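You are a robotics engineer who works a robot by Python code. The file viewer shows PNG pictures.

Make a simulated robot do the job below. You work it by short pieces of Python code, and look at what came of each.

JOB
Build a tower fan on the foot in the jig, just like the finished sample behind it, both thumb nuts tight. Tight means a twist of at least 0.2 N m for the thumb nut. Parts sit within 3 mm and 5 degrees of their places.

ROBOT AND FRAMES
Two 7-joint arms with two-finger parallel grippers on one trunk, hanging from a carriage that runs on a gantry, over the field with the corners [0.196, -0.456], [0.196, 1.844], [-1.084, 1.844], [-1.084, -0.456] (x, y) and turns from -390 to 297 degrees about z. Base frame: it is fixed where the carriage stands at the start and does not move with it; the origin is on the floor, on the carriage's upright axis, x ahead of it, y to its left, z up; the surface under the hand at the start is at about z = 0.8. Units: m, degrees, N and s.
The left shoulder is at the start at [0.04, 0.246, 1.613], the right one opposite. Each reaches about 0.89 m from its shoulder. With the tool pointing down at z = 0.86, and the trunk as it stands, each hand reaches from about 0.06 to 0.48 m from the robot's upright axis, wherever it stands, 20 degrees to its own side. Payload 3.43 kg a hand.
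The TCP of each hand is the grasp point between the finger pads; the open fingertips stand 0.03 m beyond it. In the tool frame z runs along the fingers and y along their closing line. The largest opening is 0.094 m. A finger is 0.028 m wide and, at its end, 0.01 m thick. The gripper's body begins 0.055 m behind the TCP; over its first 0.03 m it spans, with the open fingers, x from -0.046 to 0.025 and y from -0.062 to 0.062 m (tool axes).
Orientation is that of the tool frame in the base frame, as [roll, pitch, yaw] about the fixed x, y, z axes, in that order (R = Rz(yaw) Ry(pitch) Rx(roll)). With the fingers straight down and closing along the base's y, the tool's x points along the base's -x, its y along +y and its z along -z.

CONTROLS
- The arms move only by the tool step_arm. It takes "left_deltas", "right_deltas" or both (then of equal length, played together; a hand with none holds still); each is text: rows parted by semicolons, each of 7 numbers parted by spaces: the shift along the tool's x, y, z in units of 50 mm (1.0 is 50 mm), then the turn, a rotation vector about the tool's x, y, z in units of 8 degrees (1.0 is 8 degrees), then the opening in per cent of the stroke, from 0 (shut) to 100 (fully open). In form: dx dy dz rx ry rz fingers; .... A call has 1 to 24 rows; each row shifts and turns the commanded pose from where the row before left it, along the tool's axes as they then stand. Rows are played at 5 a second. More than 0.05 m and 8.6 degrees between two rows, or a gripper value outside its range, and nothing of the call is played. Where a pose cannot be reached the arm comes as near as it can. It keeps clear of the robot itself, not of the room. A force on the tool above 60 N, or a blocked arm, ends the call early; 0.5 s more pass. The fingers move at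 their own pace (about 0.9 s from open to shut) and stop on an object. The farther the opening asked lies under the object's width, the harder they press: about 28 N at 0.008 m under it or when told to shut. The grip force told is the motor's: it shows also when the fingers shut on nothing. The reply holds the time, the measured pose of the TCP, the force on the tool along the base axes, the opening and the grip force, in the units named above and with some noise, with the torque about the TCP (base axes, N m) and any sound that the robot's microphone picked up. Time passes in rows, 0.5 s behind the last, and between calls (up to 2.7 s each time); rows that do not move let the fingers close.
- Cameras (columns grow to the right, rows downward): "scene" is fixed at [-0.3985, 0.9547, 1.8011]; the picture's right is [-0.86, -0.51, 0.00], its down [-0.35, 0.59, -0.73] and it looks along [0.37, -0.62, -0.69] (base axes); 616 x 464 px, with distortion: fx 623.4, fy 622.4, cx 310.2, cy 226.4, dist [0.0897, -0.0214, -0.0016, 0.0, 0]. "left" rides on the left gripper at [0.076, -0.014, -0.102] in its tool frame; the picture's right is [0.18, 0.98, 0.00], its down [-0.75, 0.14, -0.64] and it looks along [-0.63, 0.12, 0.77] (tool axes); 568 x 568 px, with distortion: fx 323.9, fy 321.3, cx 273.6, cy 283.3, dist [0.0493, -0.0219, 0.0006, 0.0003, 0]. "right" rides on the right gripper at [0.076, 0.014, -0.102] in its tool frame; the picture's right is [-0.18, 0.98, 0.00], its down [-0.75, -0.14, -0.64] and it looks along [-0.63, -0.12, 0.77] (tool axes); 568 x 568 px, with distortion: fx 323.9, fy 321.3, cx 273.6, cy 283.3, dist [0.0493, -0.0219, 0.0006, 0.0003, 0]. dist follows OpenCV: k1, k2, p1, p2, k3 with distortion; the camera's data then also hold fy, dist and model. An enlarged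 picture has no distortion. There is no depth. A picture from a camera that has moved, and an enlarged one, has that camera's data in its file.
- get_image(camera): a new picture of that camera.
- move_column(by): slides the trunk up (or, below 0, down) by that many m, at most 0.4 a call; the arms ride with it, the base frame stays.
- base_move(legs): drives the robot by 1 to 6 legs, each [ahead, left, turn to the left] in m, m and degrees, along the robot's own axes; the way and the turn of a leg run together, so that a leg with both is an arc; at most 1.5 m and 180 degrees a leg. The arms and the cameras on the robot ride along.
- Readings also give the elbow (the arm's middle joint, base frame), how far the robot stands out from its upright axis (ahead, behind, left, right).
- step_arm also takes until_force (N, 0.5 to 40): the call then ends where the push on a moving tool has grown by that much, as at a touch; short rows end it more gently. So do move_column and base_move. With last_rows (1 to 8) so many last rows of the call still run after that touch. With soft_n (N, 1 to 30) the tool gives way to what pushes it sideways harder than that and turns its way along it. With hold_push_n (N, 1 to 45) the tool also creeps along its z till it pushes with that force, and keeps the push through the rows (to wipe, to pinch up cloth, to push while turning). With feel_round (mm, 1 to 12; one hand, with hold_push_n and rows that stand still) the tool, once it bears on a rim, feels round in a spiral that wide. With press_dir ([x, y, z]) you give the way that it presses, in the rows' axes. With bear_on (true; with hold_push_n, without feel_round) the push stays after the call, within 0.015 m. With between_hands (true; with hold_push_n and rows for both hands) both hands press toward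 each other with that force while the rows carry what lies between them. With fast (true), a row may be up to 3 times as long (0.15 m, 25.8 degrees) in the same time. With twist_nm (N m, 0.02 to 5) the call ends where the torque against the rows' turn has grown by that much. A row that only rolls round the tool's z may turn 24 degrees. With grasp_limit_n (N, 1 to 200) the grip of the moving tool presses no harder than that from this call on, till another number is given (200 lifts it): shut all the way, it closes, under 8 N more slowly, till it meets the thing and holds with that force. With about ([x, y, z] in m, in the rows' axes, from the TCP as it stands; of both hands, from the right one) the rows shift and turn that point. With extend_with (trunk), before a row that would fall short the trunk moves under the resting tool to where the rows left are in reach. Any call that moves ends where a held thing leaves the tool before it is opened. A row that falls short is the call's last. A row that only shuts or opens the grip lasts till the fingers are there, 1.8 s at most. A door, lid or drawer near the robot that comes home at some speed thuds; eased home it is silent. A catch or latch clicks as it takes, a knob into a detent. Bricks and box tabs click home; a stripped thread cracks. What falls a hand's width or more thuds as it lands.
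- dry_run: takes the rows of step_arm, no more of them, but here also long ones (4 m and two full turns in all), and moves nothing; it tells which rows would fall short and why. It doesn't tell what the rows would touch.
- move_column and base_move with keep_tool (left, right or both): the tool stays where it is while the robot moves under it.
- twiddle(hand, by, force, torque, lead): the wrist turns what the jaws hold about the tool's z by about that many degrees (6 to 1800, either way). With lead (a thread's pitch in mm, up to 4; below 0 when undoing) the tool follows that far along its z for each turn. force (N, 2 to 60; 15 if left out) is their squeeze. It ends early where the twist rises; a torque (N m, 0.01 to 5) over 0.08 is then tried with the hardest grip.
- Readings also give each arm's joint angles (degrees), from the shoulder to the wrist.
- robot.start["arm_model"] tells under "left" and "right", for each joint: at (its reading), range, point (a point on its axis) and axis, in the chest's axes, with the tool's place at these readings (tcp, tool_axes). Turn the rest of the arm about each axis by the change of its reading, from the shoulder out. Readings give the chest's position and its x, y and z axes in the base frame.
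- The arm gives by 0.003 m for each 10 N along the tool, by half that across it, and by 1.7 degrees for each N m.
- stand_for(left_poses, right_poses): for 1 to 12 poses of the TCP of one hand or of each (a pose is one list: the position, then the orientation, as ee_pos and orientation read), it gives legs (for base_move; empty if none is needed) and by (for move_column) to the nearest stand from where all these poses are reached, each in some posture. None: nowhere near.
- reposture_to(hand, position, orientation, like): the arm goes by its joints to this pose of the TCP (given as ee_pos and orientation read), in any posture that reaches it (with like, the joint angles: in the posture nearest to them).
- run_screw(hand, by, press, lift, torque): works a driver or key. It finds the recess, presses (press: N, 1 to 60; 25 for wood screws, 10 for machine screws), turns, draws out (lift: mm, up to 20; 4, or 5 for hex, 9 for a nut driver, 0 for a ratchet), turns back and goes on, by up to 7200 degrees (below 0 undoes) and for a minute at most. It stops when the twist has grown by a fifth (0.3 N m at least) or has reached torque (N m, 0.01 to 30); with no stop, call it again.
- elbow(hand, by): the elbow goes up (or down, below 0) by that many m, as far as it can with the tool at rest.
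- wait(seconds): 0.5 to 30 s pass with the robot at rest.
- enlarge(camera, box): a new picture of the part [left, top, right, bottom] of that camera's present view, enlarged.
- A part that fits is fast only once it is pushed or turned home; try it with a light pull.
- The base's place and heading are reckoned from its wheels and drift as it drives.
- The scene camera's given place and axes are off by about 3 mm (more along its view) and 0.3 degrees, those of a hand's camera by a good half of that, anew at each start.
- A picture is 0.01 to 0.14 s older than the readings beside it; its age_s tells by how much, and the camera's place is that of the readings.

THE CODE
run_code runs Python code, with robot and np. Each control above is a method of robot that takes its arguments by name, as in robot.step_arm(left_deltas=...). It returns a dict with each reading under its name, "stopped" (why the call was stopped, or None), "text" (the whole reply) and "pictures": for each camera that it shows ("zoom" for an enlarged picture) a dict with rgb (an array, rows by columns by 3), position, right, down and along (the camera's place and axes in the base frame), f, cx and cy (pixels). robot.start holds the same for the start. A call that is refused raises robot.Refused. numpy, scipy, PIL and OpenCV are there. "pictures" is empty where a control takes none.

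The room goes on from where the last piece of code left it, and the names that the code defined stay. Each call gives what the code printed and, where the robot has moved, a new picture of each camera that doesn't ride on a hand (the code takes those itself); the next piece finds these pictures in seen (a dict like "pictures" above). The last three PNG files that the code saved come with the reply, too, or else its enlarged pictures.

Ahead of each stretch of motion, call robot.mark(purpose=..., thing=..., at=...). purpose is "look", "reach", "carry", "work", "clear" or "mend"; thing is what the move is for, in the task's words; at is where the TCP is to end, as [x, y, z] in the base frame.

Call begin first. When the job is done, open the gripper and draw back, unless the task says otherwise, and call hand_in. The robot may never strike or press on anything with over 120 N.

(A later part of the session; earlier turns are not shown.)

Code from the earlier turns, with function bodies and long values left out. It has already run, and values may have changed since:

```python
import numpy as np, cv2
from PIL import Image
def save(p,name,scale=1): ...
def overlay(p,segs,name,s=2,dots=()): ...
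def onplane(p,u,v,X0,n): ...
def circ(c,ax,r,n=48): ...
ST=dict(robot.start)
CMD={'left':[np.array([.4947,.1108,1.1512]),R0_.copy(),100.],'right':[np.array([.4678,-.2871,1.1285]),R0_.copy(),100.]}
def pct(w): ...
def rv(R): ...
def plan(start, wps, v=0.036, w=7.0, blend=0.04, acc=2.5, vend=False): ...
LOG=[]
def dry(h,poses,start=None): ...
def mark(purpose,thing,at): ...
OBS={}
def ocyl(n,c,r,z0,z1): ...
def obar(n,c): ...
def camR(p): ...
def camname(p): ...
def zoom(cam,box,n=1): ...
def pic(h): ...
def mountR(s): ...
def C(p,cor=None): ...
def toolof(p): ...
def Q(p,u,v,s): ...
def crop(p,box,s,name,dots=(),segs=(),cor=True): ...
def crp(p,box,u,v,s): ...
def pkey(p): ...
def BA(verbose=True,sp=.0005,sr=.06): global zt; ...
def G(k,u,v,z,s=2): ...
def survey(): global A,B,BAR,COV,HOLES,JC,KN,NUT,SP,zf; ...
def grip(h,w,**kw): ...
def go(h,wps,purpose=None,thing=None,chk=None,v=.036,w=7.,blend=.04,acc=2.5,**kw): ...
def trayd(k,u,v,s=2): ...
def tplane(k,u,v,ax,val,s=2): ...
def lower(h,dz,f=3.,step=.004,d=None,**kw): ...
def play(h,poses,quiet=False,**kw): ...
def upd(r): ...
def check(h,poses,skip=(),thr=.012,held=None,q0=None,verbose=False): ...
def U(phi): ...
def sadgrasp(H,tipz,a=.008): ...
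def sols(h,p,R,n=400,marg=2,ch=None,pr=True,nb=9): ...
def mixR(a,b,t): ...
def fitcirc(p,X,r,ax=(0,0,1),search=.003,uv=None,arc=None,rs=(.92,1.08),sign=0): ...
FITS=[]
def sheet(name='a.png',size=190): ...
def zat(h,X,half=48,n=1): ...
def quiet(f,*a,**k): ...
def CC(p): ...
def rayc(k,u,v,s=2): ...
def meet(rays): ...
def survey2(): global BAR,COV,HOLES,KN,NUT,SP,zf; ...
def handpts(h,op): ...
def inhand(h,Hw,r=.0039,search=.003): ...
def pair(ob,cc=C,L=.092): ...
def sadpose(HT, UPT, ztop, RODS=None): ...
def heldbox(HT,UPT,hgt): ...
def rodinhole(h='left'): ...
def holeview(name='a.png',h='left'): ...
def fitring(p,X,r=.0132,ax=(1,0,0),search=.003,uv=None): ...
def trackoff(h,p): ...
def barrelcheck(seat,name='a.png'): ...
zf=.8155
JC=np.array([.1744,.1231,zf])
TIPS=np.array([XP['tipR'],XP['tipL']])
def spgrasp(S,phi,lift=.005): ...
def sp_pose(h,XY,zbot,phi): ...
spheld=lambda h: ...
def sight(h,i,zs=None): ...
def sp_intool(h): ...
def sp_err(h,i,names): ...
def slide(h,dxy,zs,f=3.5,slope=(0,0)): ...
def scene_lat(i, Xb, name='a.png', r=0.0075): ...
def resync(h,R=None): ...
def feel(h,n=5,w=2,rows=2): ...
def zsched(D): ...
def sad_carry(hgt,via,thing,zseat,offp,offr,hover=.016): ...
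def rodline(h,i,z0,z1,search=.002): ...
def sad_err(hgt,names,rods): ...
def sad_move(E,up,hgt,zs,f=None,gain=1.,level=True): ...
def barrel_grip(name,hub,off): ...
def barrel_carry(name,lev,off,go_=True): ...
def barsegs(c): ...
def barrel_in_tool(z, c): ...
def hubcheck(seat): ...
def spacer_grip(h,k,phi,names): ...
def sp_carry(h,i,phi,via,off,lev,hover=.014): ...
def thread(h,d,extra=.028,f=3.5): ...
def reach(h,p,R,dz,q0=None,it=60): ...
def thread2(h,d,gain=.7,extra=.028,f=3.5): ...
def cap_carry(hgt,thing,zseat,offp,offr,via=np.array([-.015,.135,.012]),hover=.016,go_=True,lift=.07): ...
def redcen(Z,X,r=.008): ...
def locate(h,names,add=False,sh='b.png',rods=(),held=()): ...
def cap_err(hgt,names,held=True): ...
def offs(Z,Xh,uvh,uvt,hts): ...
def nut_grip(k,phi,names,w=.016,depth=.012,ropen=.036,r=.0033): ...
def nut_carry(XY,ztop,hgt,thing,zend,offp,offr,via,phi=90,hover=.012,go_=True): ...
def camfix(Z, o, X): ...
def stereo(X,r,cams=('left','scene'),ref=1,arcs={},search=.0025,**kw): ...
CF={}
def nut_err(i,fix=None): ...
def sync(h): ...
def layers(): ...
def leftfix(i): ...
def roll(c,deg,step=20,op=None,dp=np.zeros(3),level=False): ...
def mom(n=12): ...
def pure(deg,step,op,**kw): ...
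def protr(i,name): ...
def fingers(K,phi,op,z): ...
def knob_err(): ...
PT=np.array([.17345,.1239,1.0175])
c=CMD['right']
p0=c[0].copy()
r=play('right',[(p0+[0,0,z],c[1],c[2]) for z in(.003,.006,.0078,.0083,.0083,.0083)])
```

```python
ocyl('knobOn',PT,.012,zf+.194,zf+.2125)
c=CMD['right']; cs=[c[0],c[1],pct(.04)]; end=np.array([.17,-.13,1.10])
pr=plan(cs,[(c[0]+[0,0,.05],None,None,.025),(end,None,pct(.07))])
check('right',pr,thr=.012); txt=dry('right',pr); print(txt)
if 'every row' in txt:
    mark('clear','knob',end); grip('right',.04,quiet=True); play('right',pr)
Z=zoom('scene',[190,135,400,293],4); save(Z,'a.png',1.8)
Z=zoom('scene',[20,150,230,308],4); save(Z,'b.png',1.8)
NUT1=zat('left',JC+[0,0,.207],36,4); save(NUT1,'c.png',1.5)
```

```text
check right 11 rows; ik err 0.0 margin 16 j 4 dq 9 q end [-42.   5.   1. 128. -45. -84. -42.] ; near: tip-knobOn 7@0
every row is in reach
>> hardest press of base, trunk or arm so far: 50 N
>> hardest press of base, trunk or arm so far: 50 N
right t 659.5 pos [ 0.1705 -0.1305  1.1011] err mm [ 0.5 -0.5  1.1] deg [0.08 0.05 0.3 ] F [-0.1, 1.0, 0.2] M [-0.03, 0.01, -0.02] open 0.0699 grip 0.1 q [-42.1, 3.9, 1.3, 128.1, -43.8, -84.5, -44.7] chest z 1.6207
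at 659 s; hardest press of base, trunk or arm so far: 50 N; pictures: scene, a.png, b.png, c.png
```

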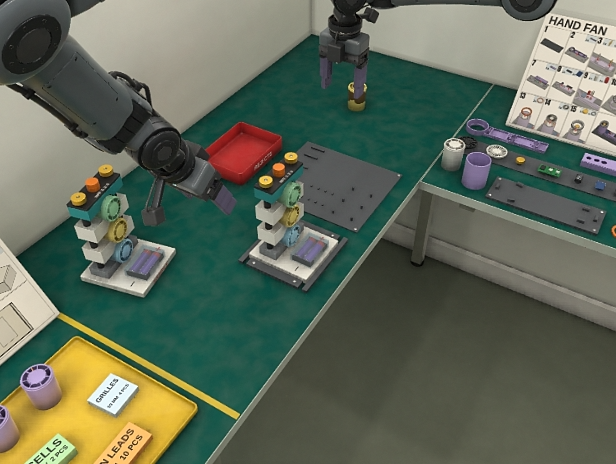

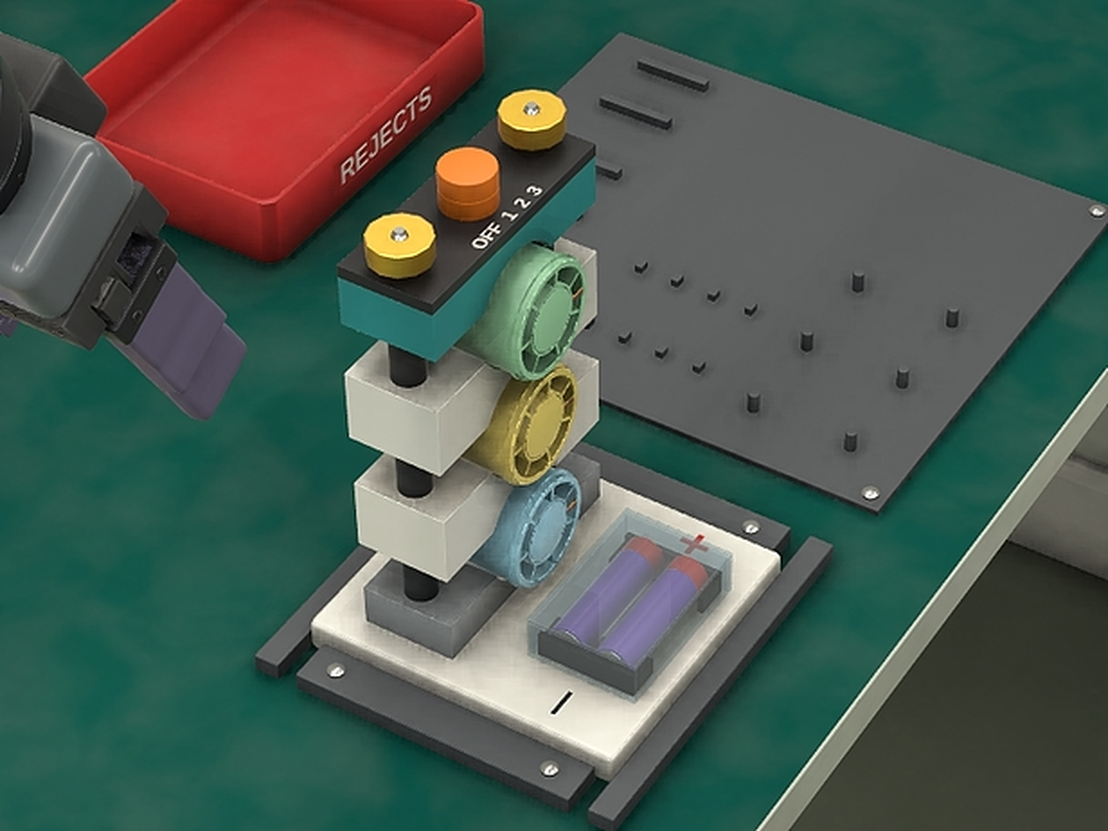

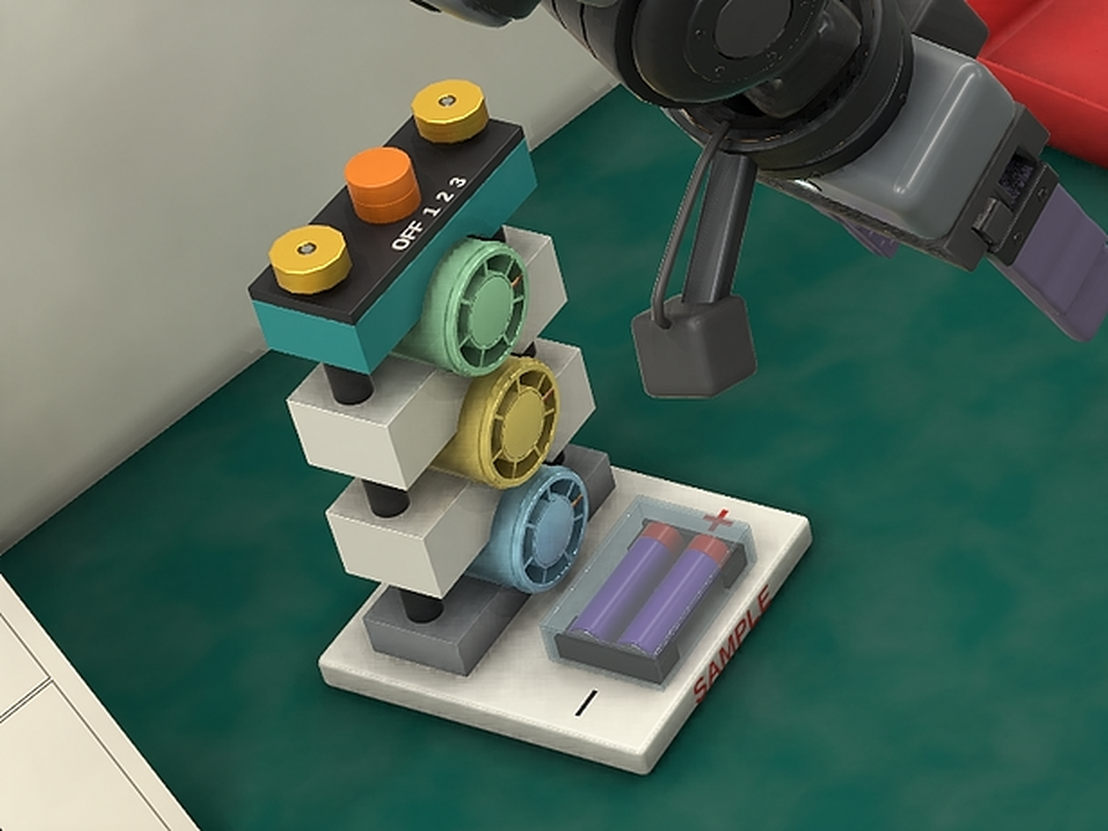

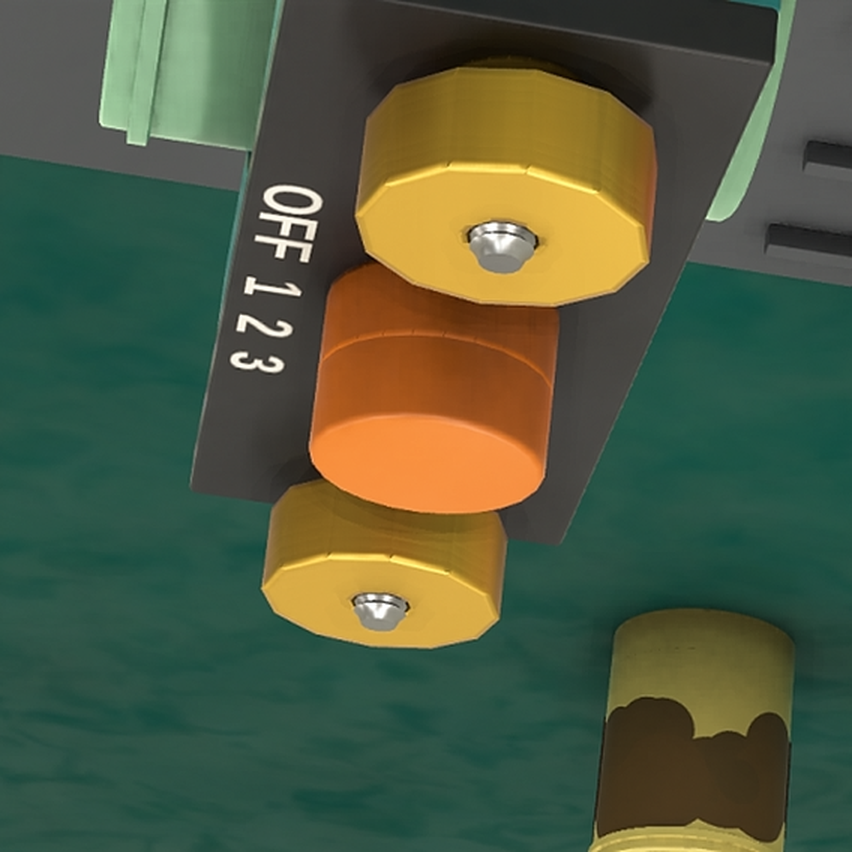

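```python
for lev in range(3): hubcheck(JC+[0,0,.033+.06*lev])
Z=zat('scene',JC+[0,0,.17],51,4); o,r_=fitcirc(Z,JC+[0,0,.2125],.0119,search=.003); FITS.clear(); print('knob top',(onplane(C(Z),o[1],o[2],PT,np.array([0,1.,0]))-JC)*1000)
overlay(C(Z),layers()+barsegs(JC+[0,0,.153])[:2],'a.png',1.8)
Z=zat('scene',JC+[0,.0,.06],51,4); overlay(C(Z),layers()+barsegs(JC+[0,0,.093])[:2]+barsegs(JC+[0,0,.033])[:2],'b.png',1.8)
a=robot.start['pictures']['scene']['rgb']; b=pic('scene')['rgb']; Image.fromarray(np.vstack([a,b])).resize((924,1392),Image.LANCZOS).save('c.png')
```

```text
hub: at y 0 [-33.7  -0.    0. ] at z 0 [-33.7  -0.   -0. ] 13.7
hub: at y 0 [-32.6  -0.   -1.6] at z 0 [-33.5   1.5   0. ] 13.7
hub: at y 0 [-31.1   0.    2.9] at z 0 [-29.2  -2.9   0. ] 13.8
knob top [ -0.6882   0.8    211.7075]
at 659 s; hardest press of base, trunk or arm so far: 50 N; pictures: a.png, b.png, c.png
```

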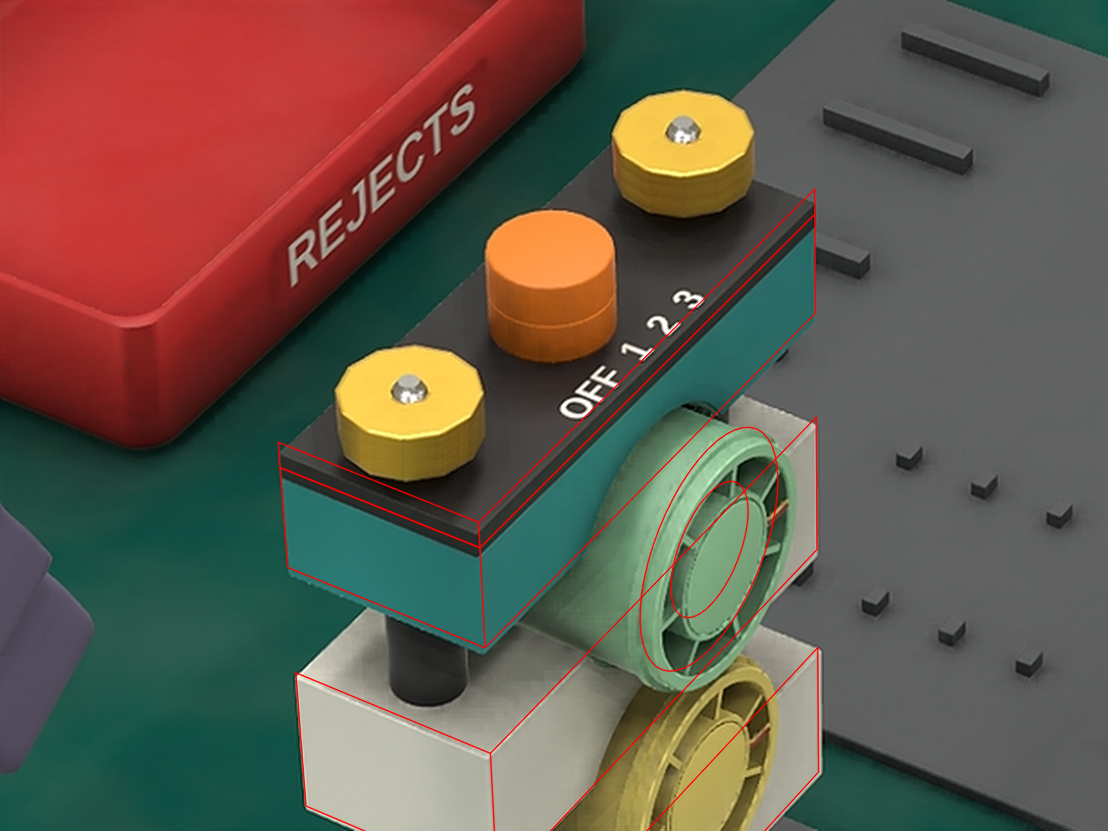

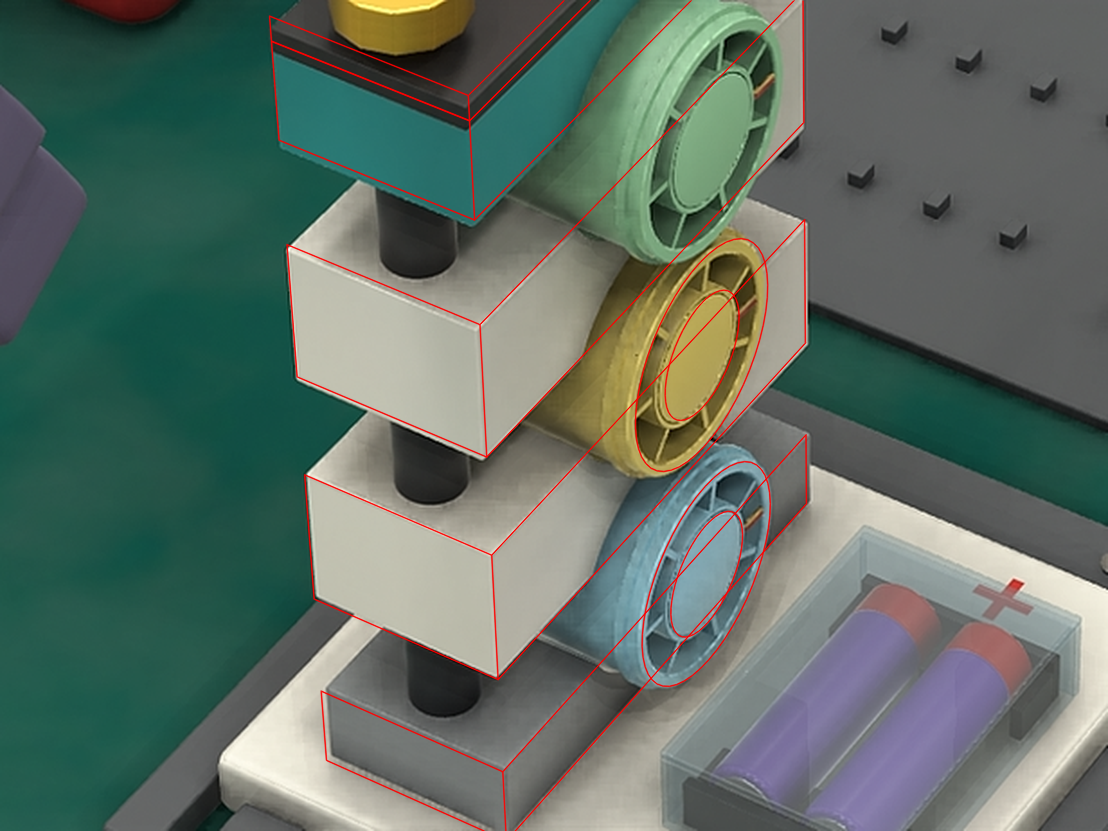

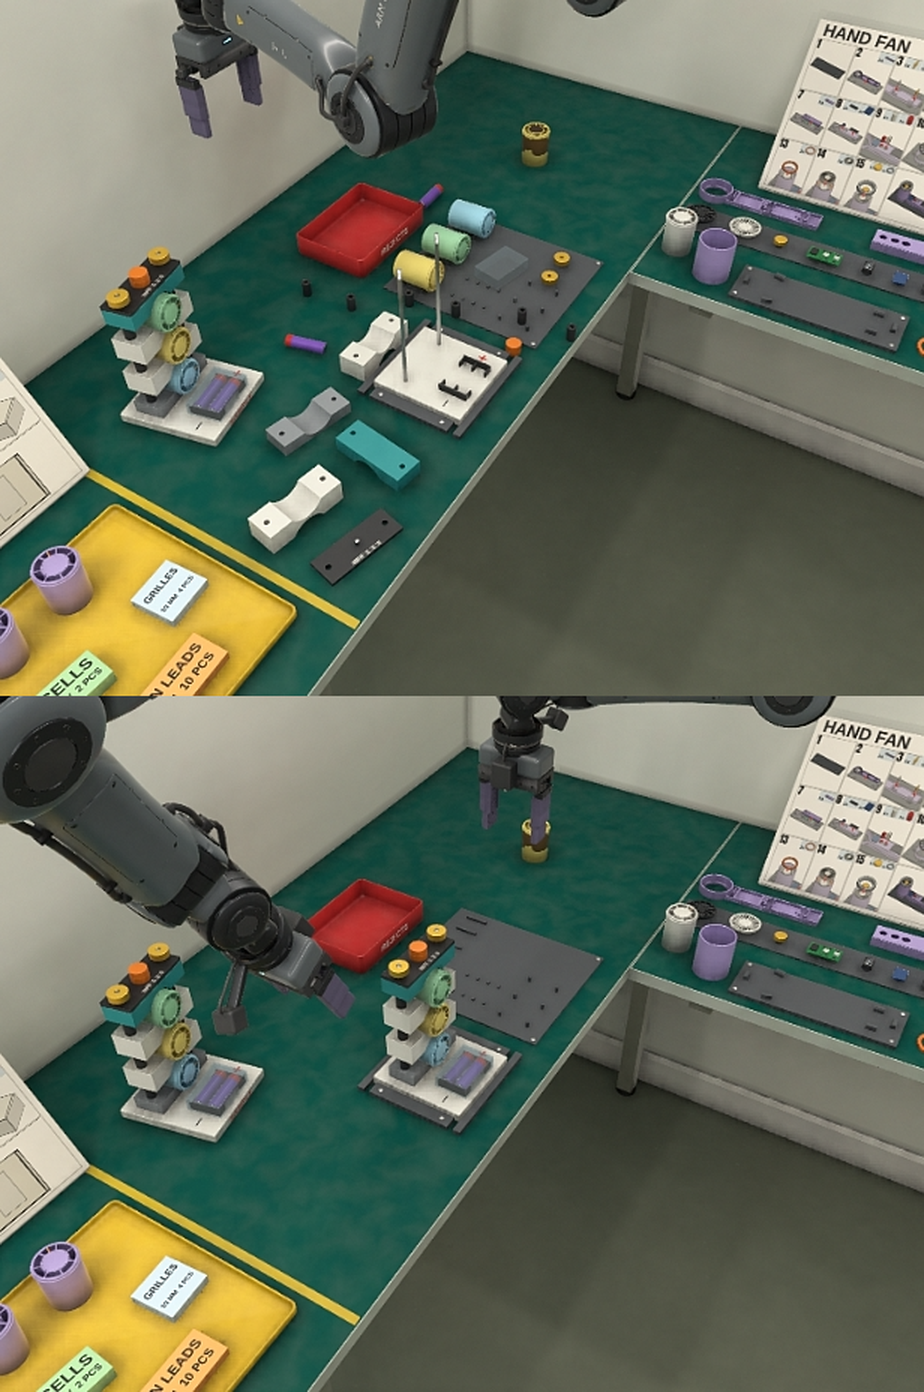

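```python
seat=JC+[0,0,.153]
Z=zat('scene',seat,51,4); o,r_=fitring(Z,seat+[-.0377,0,-.003],r=.0137,search=.003); FITS.clear(); q=C(Z)
for y in(-.001,0,.001): print('hub at y',y,((onplane(q,o[1],o[2],seat+[0,y,0],np.array([0,1.,0]))-seat)*1000).round(1),r_)
Xh=onplane(q,o[1],o[2],seat,np.array([0,1.,0])); overlay(q,barsegs(Xh+[.034,0,0]),'a.png',1.8)
Z=zat('left',JC+[0,0,.13],66,4); q=dict(C(Z)); q['position']=q['position']+CF['left']
S=[]
for lev in range(3): S+=[circ(JC+[x,0,.033+.06*lev],[1,0,0],r) for x,r in((-.034,.0245),(.034,.0249))]
overlay(q,S+[(circ(X,[0,0,1],.002),(0,255,0)) for X in TIPS],'b.png',1.9)
```

```text
hub at y -0.001 [-36.6  -1.   -3.9] 0.013706919112221883
hub at y 0 [-37.3   0.   -2.9] 0.013706919112221883
hub at y 0.001 [-37.9   1.   -1.9] 0.013706919112221883
at 659 s; hardest press of base, trunk or arm so far: 50 N; pictures: a.png, b.png
```

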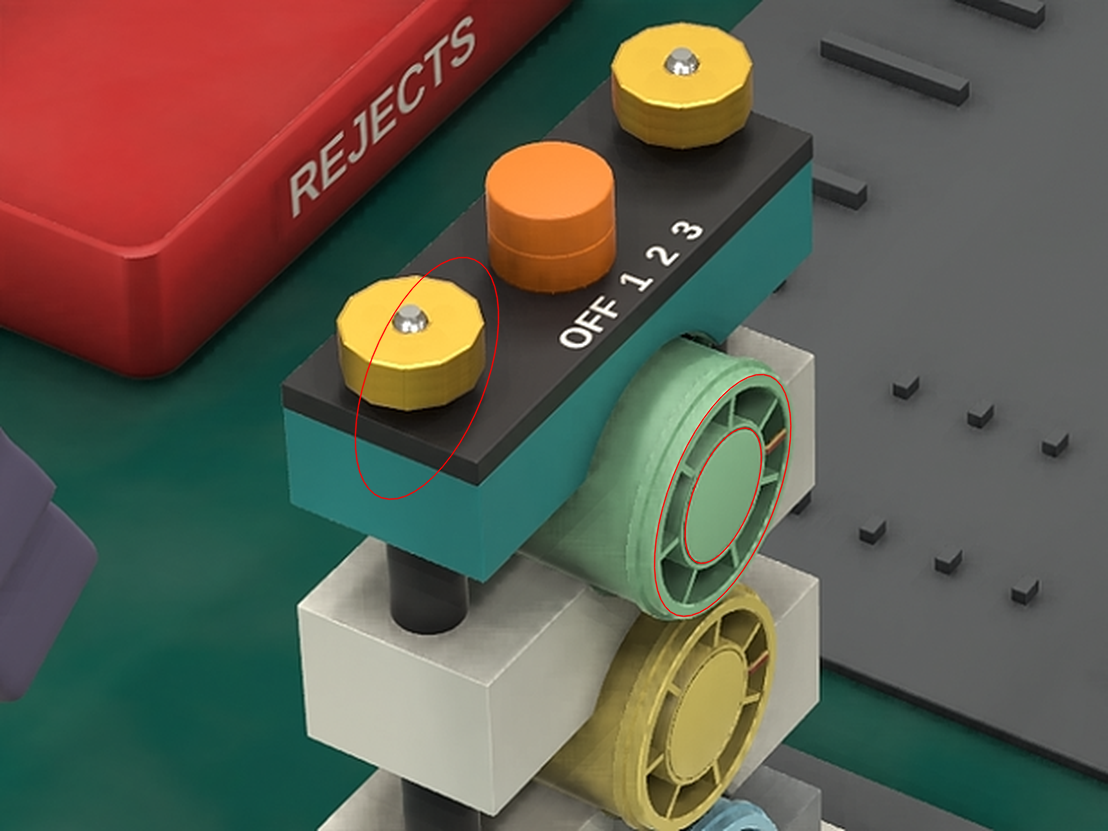

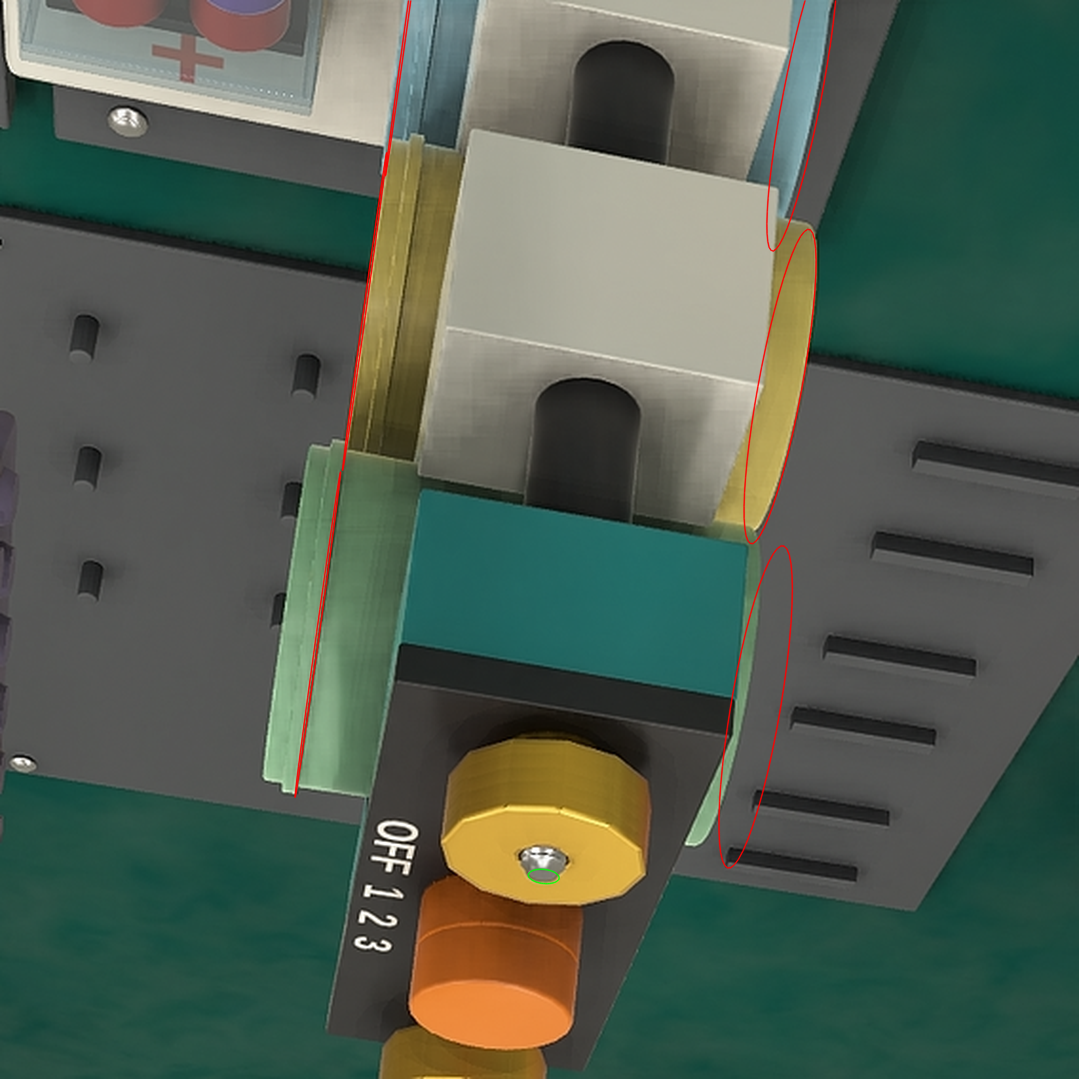

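```python
Zt=zat('left',TIPS[1],24,4); overlay(C(Zt),[circ(TIPS[1]-CF['left'],[0,0,1],.002)],'c.png',1.2)
def Lq(Z):
    q=dict(C(Z)); q['position']=q['position']+CF['left']; return q
ZF=zat('left',seat+[-.034,0,0],34,4); ZB=zat('left',seat+[.028,0,0],34,4); print(Lq(ZF)['position'])
cG=seat+[-.0046,0,-.002]
overlay(Lq(ZF),[circ(cG+[-.034,0,0],[1,0,0],.0245),(circ(cG+[-.0305,0,0],[1,0,0],.026),(0,0,255))],'a.png',1.8)
overlay(Lq(ZB),[circ(cG+[.034,0,0],[1,0,0],.0249),(circ(JC+[.034,0,.093],[1,0,0],.0249),(0,0,255))],'b.png',1.8)
```

```text
[0.1441 0.4762 1.1839]
at 659 s; hardest press of base, trunk or arm so far: 50 N; pictures: c.png, a.png, b.png
```

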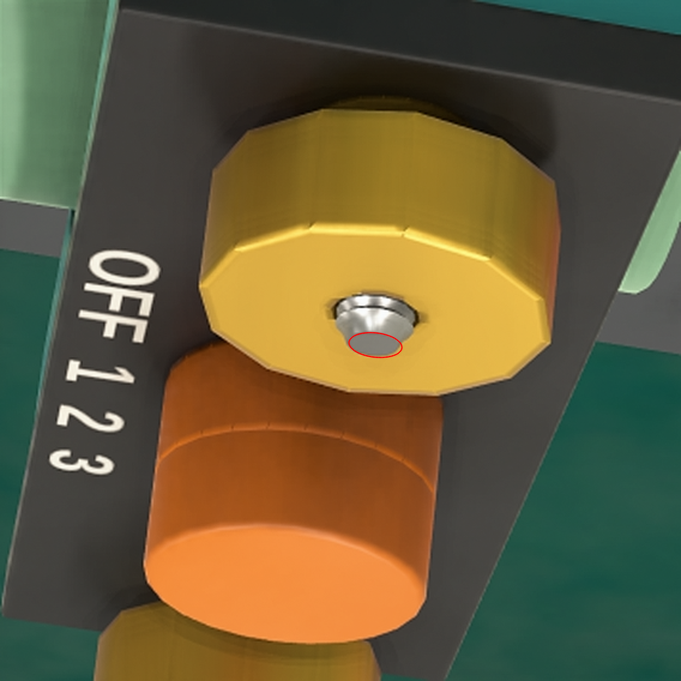

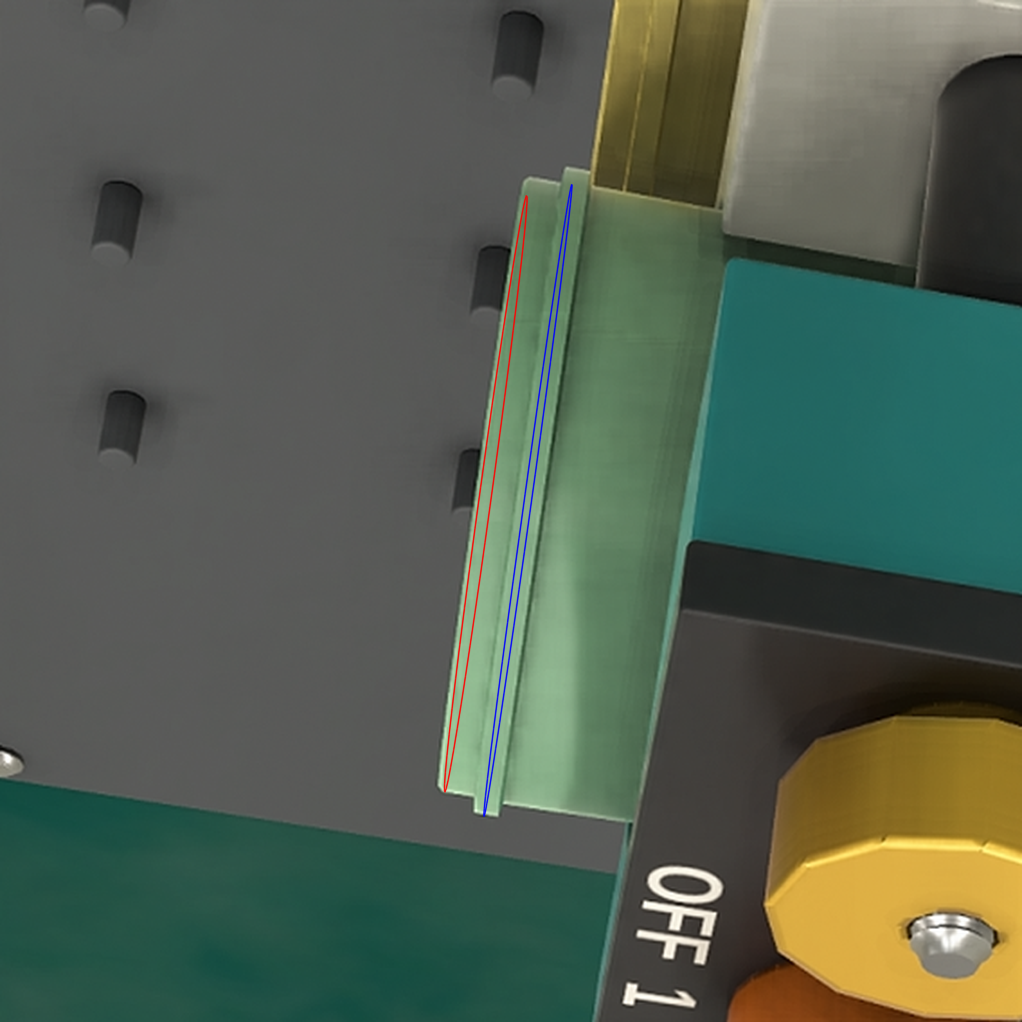

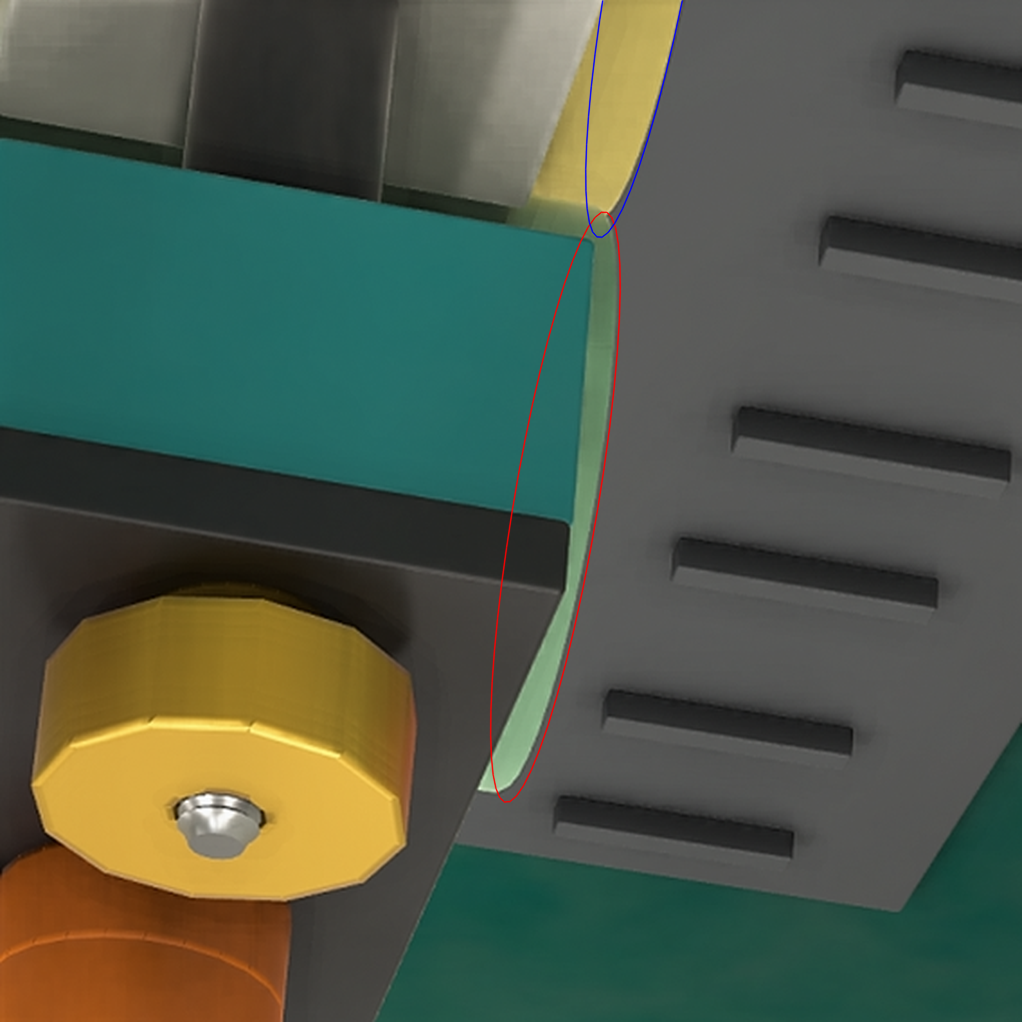

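```python
th=np.radians(19); zt=np.array([np.sin(th),0,-np.cos(th)]); xt=np.array([0,-1.,0]); RM=np.stack([xt,np.cross(zt,xt),zt],1); yh=np.array([np.cos(th),0,np.sin(th)]); print(RM.round(2))
Pf=JC+[-.0387,.001,.1605]; Ep=JC+[.0211,.001,.1935]; w0=(Ep-Pf)@yh; wE=w0-.0045*np.cos(th)
TA=Pf-.03*zt+(w0/2+.001)*yh; print('w0',w0,'wE',wE,'TCP',TA,'sE',(Ep-TA)@zt)
obar('B2',seat+[-.0047,.0012,-.0015]); OBS['T3']=('b',JC+[0,0,.176],np.array([.022,.058,.012]),np.eye(3))
c=CMD['right']; top=TA-.055*zt
pr=plan(c,[(top+[0,-.02,.01],RM,pct(.08),.04),(top+.015*zt,RM,None,.01),(TA-.012*zt,RM,None)],v=.03)
p2=plan(pr[-1],[(TA,None,None)])
check('right',pr+p2,thr=.012,verbose=True); print(dry('right',pr+p2))
```

```text
[[ 0.   -0.95  0.33]
 [-1.   -0.    0.  ]
 [ 0.   -0.33 -0.95]]
w0 0.0672857599179253 wE 0.06303092632772839 TCP [0.1587 0.1241 1.0156] sE 0.01826686264176055
0 [ 0.1693 -0.1245  1.0995] [-42.   8.  -2. 128. -42. -83. -40.] [0.] [-0.16 -0.21  1.35]
1 [ 0.1672 -0.1079  1.0979] [-40.  17. -11. 128. -39. -82. -31.] [0.] [-0.15 -0.26  1.35]
2 [ 0.164  -0.0817  1.0954] [-32.  30. -27. 127. -32. -80. -19.] [0.] [-0.1  -0.32  1.35]
3 [ 0.1605 -0.0541  1.0928] [-19.  38. -47. 126. -25. -81.  -8.] [0.] [-0.03 -0.36  1.35]
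4 [ 0.1571 -0.0265  1.0901] [ -5.  40. -65. 124. -20. -82.   1.] [0.] [ 0.03 -0.36  1.34]
5 [0.1536 0.0011 1.0875] [  6.  38. -80. 122. -17. -84.   9.] [0.] [ 0.08 -0.35  1.34]
6 [0.1502 0.0287 1.0849] [ 14.  33. -90. 119. -15. -86.  15.] [0.] [ 0.11 -0.33  1.33]
7 [0.1468 0.0563 1.0822] [ 19.  28. -96. 116. -14. -88.  20.] [0.] [ 0.14 -0.3   1.32]
8 [0.1436 0.0838 1.0788] [  22.   22. -101.  112.  -13.  -90.   23.] [0.] [ 0.15 -0.27  1.32]
9 [0.1426 0.1098 1.0694] [  23.   17. -104.  107.  -12.  -90.   25.] [0.] [ 0.16 -0.24  1.31]
10 [0.1476 0.1238 1.0481] [  23.   14. -105.  101.  -12.  -87.   26.] [0.] [ 0.17 -0.22  1.31]
11 [0.153  0.1241 1.0323] [  24.   13. -105.   98.  -11.  -84.   26.] [0.] [ 0.17 -0.22  1.31]
12 [0.1548 0.1241 1.027 ] [  24.   13. -106.   97.  -11.  -83.   26.] [0.] [ 0.17 -0.21  1.31]
13 [0.1567 0.1241 1.0213] [  24.   13. -106.   96.  -11.  -82.   26.] [0.] [ 0.17 -0.21  1.31]
14 [0.1587 0.1241 1.0156] [  24.   12. -106.   95.  -11.  -81.   27.] [0.] [ 0.17 -0.21  1.31]
check right 15 rows; ik err 0.0 margin 16 j 4 dq 19 q end [  24.   12. -106.   95.  -11.  -81.   27.] ; near: tip-B2 5@14, tip-T4 7@12, tip-T3 8@13, tip-knobOn 11@12, fing-knobOn 11@13
every row is in reach
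at 659 s; hardest press of base, trunk or arm so far: 50 N; pictures: scene
```

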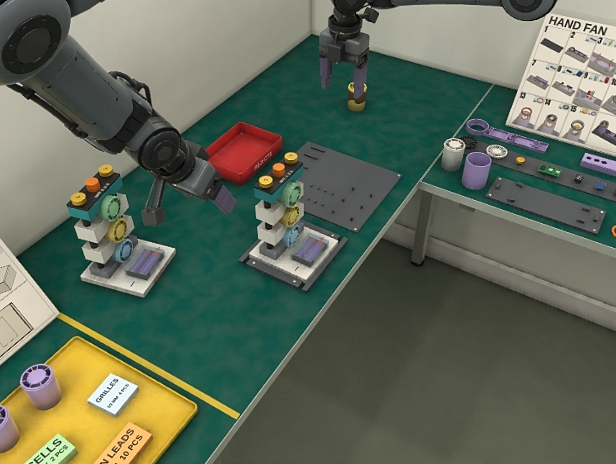

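```python
pr=plan(c,[(top+[0,-.02,.01],RM,pct(.08),.04),(top+.015*zt,RM,None,.01),(TA-.012*zt,RM,None)],v=.022)
txt=dry('right',pr); print(txt)
if 'every row' in txt: mark('mend','green fan barrel',TA); play('right',pr); print(ST['right_elbow'])
t,R=locate('right',['tipR','tipL'],sh='b.png'); print('to go',(TA-t)*1000,np.degrees(rv(R@RM.T)))
def pads(t,R,w):
    return [np.array([t+R@np.array([-.014,s*y,z]) for y,z in((w/2,-.02),(w/2,.03),(w/2+.0105,.03))]) for s in(-1,1)]
Z=zat('left',JC+[-.008,0,.18],60,3); overlay(Lq(Z),pads(t,R,ST['right_opening']),'a.png',1.8)
```

```text
every row is in reach
>> hardest press of base, trunk or arm so far: 50 N
right t 663.0 pos [0.1527 0.1238 1.0261] err mm [-2.1 -0.3 -0.9] deg [ 0.1 -0.1  0.2] F [-0.2, 0.7, 0.4] M [-0.02, 0.0, 0.01] open 0.0805 grip 0.1 q [24.2, 12.8, -106.1, 97.2, -11.2, -83.2, 26.6] chest z 1.6207
[0.1685, -0.2149, 1.3106]
located [-0.81  0.37  0.53] [-0.03  0.01  0.47] {'tipR': 0.8, 'tipL': 1.1} []
to go [  7.1967   1.0357 -11.6881] [ 0.0079 -0.1412  0.7112]
at 663 s; hardest press of base, trunk or arm so far: 50 N; pictures: scene, b.png, a.png
```

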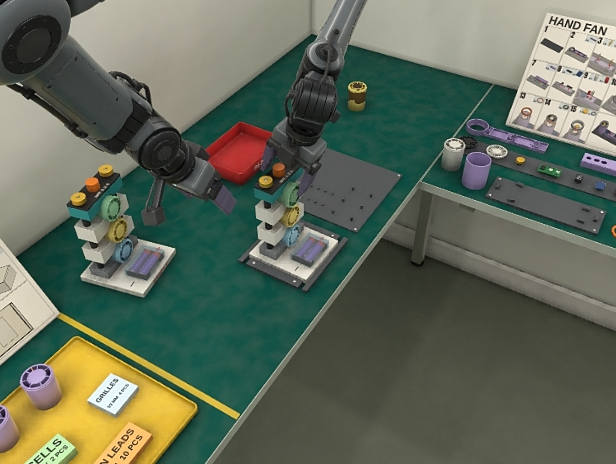

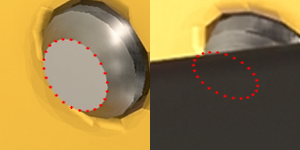

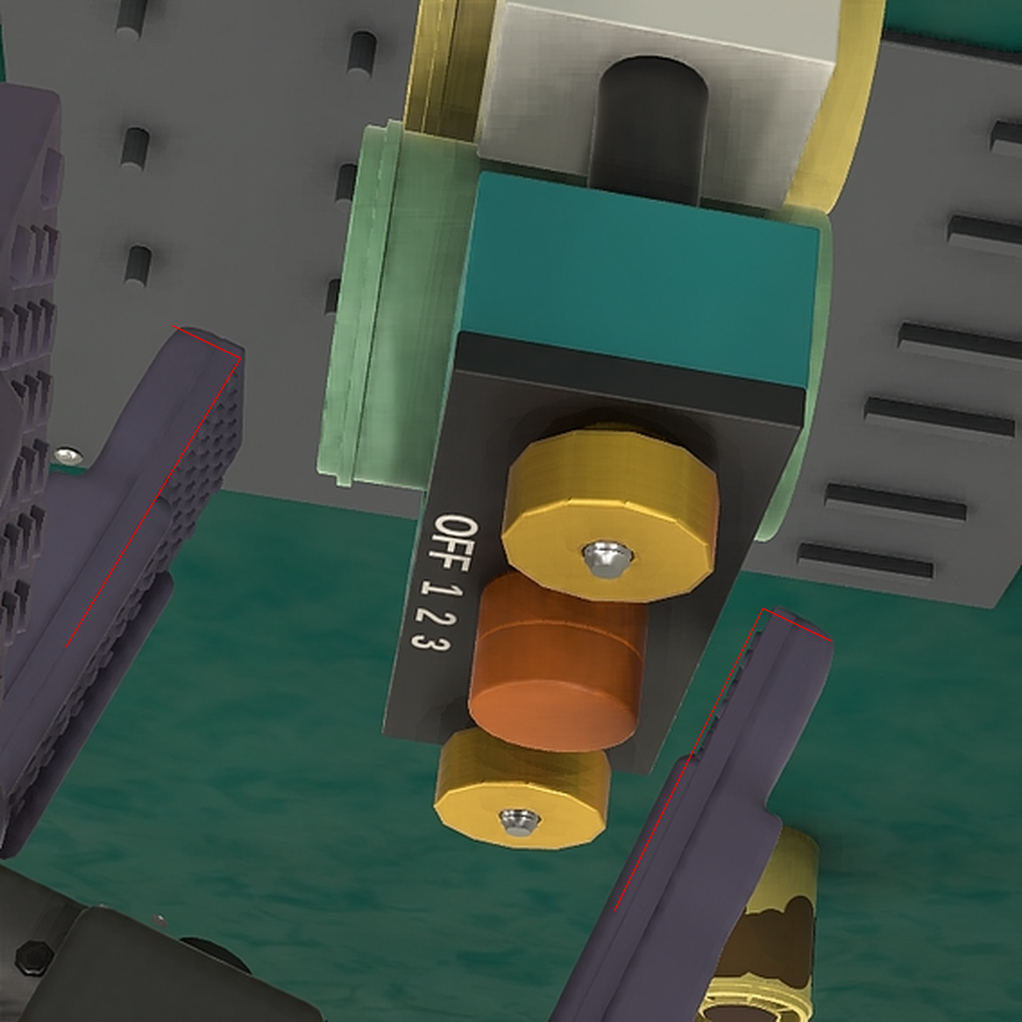

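```python
c=CMD['right']; dv=np.array([.0066,.0006,-.0111])
play('right',[(c[0]+dv*s,c[1],pct(o_)) for s,o_ in((.2,.08),(.55,.075),(.88,.075),(1,.075))],until_force=4)
t,R=locate('right',['tipR'],sh=None); print('to go',(TA-t)*1000)
Z=zat('left',JC+[-.008,0,.18],60,3); overlay(Lq(Z),pads(t,R,ST['right_opening'])+[(s_,(0,255,0)) for s_ in pads(t,R,wE)],'a.png',1.8)
```

```text
>> hardest press of base, trunk or arm so far: 50 N
right t 664.4 pos [0.1607 0.124  1.0156] err mm [-0.7 -0.7 -0.3] deg [0.1 0.  0.3] F [-0.3, 0.7, 1.2] M [0.0, 0.02, 0.02] open 0.0753 grip 0.0 q [24.3, 12.3, -105.8, 94.8, -11.1, -81.2, 26.3] chest z 1.6207
located [0.13 0.18 0.15] [ 0. -0.  0.] {'tipR': 0.0} []
to go [-1.9093 -1.3746  0.6199]
at 664 s; hardest press of base, trunk or arm so far: 50 N; pictures: scene, a.png
```

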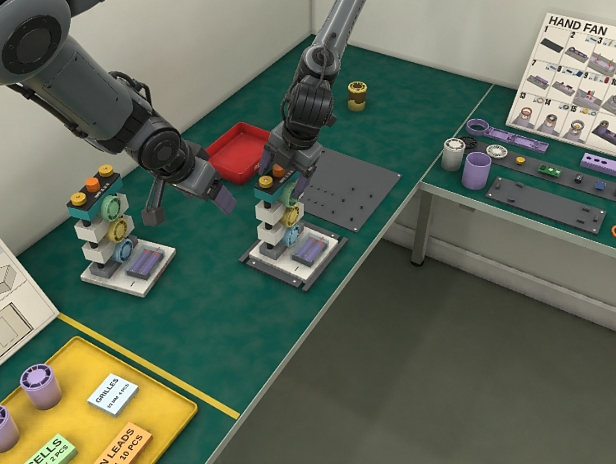

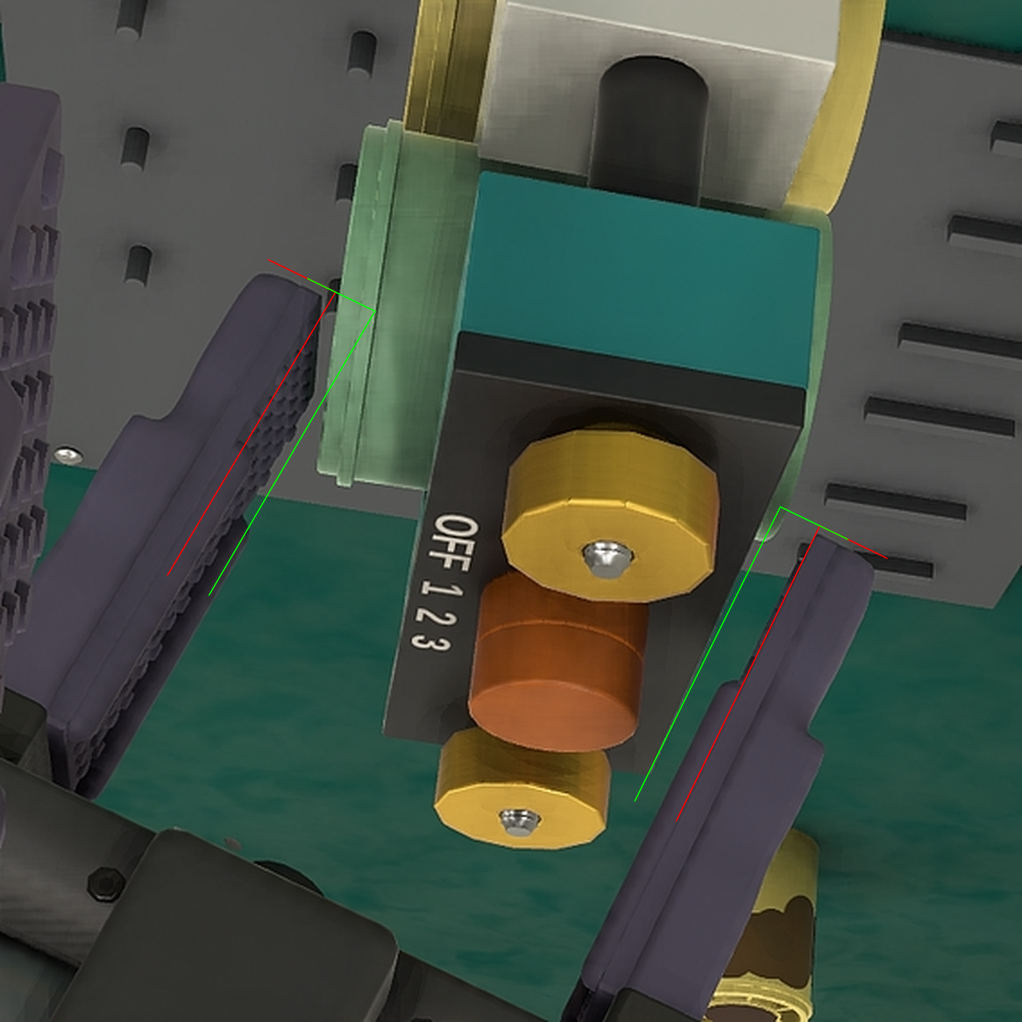

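```python
c=CMD['right']; mark('mend','green fan barrel',c[0]+[-.0007,0,0])
r=play('right',[(c[0]+[-.0007,0,0],c[1],pct(.069)),(c[0]+[-.0007,0,0],c[1],pct(.0625)),(c[0]+[-.0007,0,0],c[1],pct(.0625)),(c[0]+[-.0007,0,0],c[1],pct(.0625)),(c[0]+[-.0007,0,0],c[1],pct(.0625))]); print(r.get('right_mean force'))
def sideview(name='a.png'):
    Z=zat('left',JC+[-.005,0,.15],60,3); S=[]
    for lev in range(3): S+=[circ(JC+[x,.001,.033+.06*lev-.0007*lev],[1,0,0],r) for x,r in((-.034,.025),(.034,.0249))]
    overlay(Lq(Z),S+[(circ(X,[0,0,1],.002),(0,255,0)) for X in TIPS],name,1.9)
sideview()
```

```text
>> hardest press of base, trunk or arm so far: 50 N
right t 666.0 pos [0.1606 0.1237 1.0156] err mm [-0.1 -1.  -0.3] deg [ 0.1 -0.2  0.1] F [1.4, 0.0, 0.6] M [0.01, -0.04, -0.04] open 0.0624 grip 1.2 q [24.3, 12.3, -106.0, 94.8, -11.1, -81.2, 26.4] chest z 1.6207
[1.25, -0.28, 0.51]
at 666 s; hardest press of base, trunk or arm so far: 50 N; pictures: scene, a.png
```

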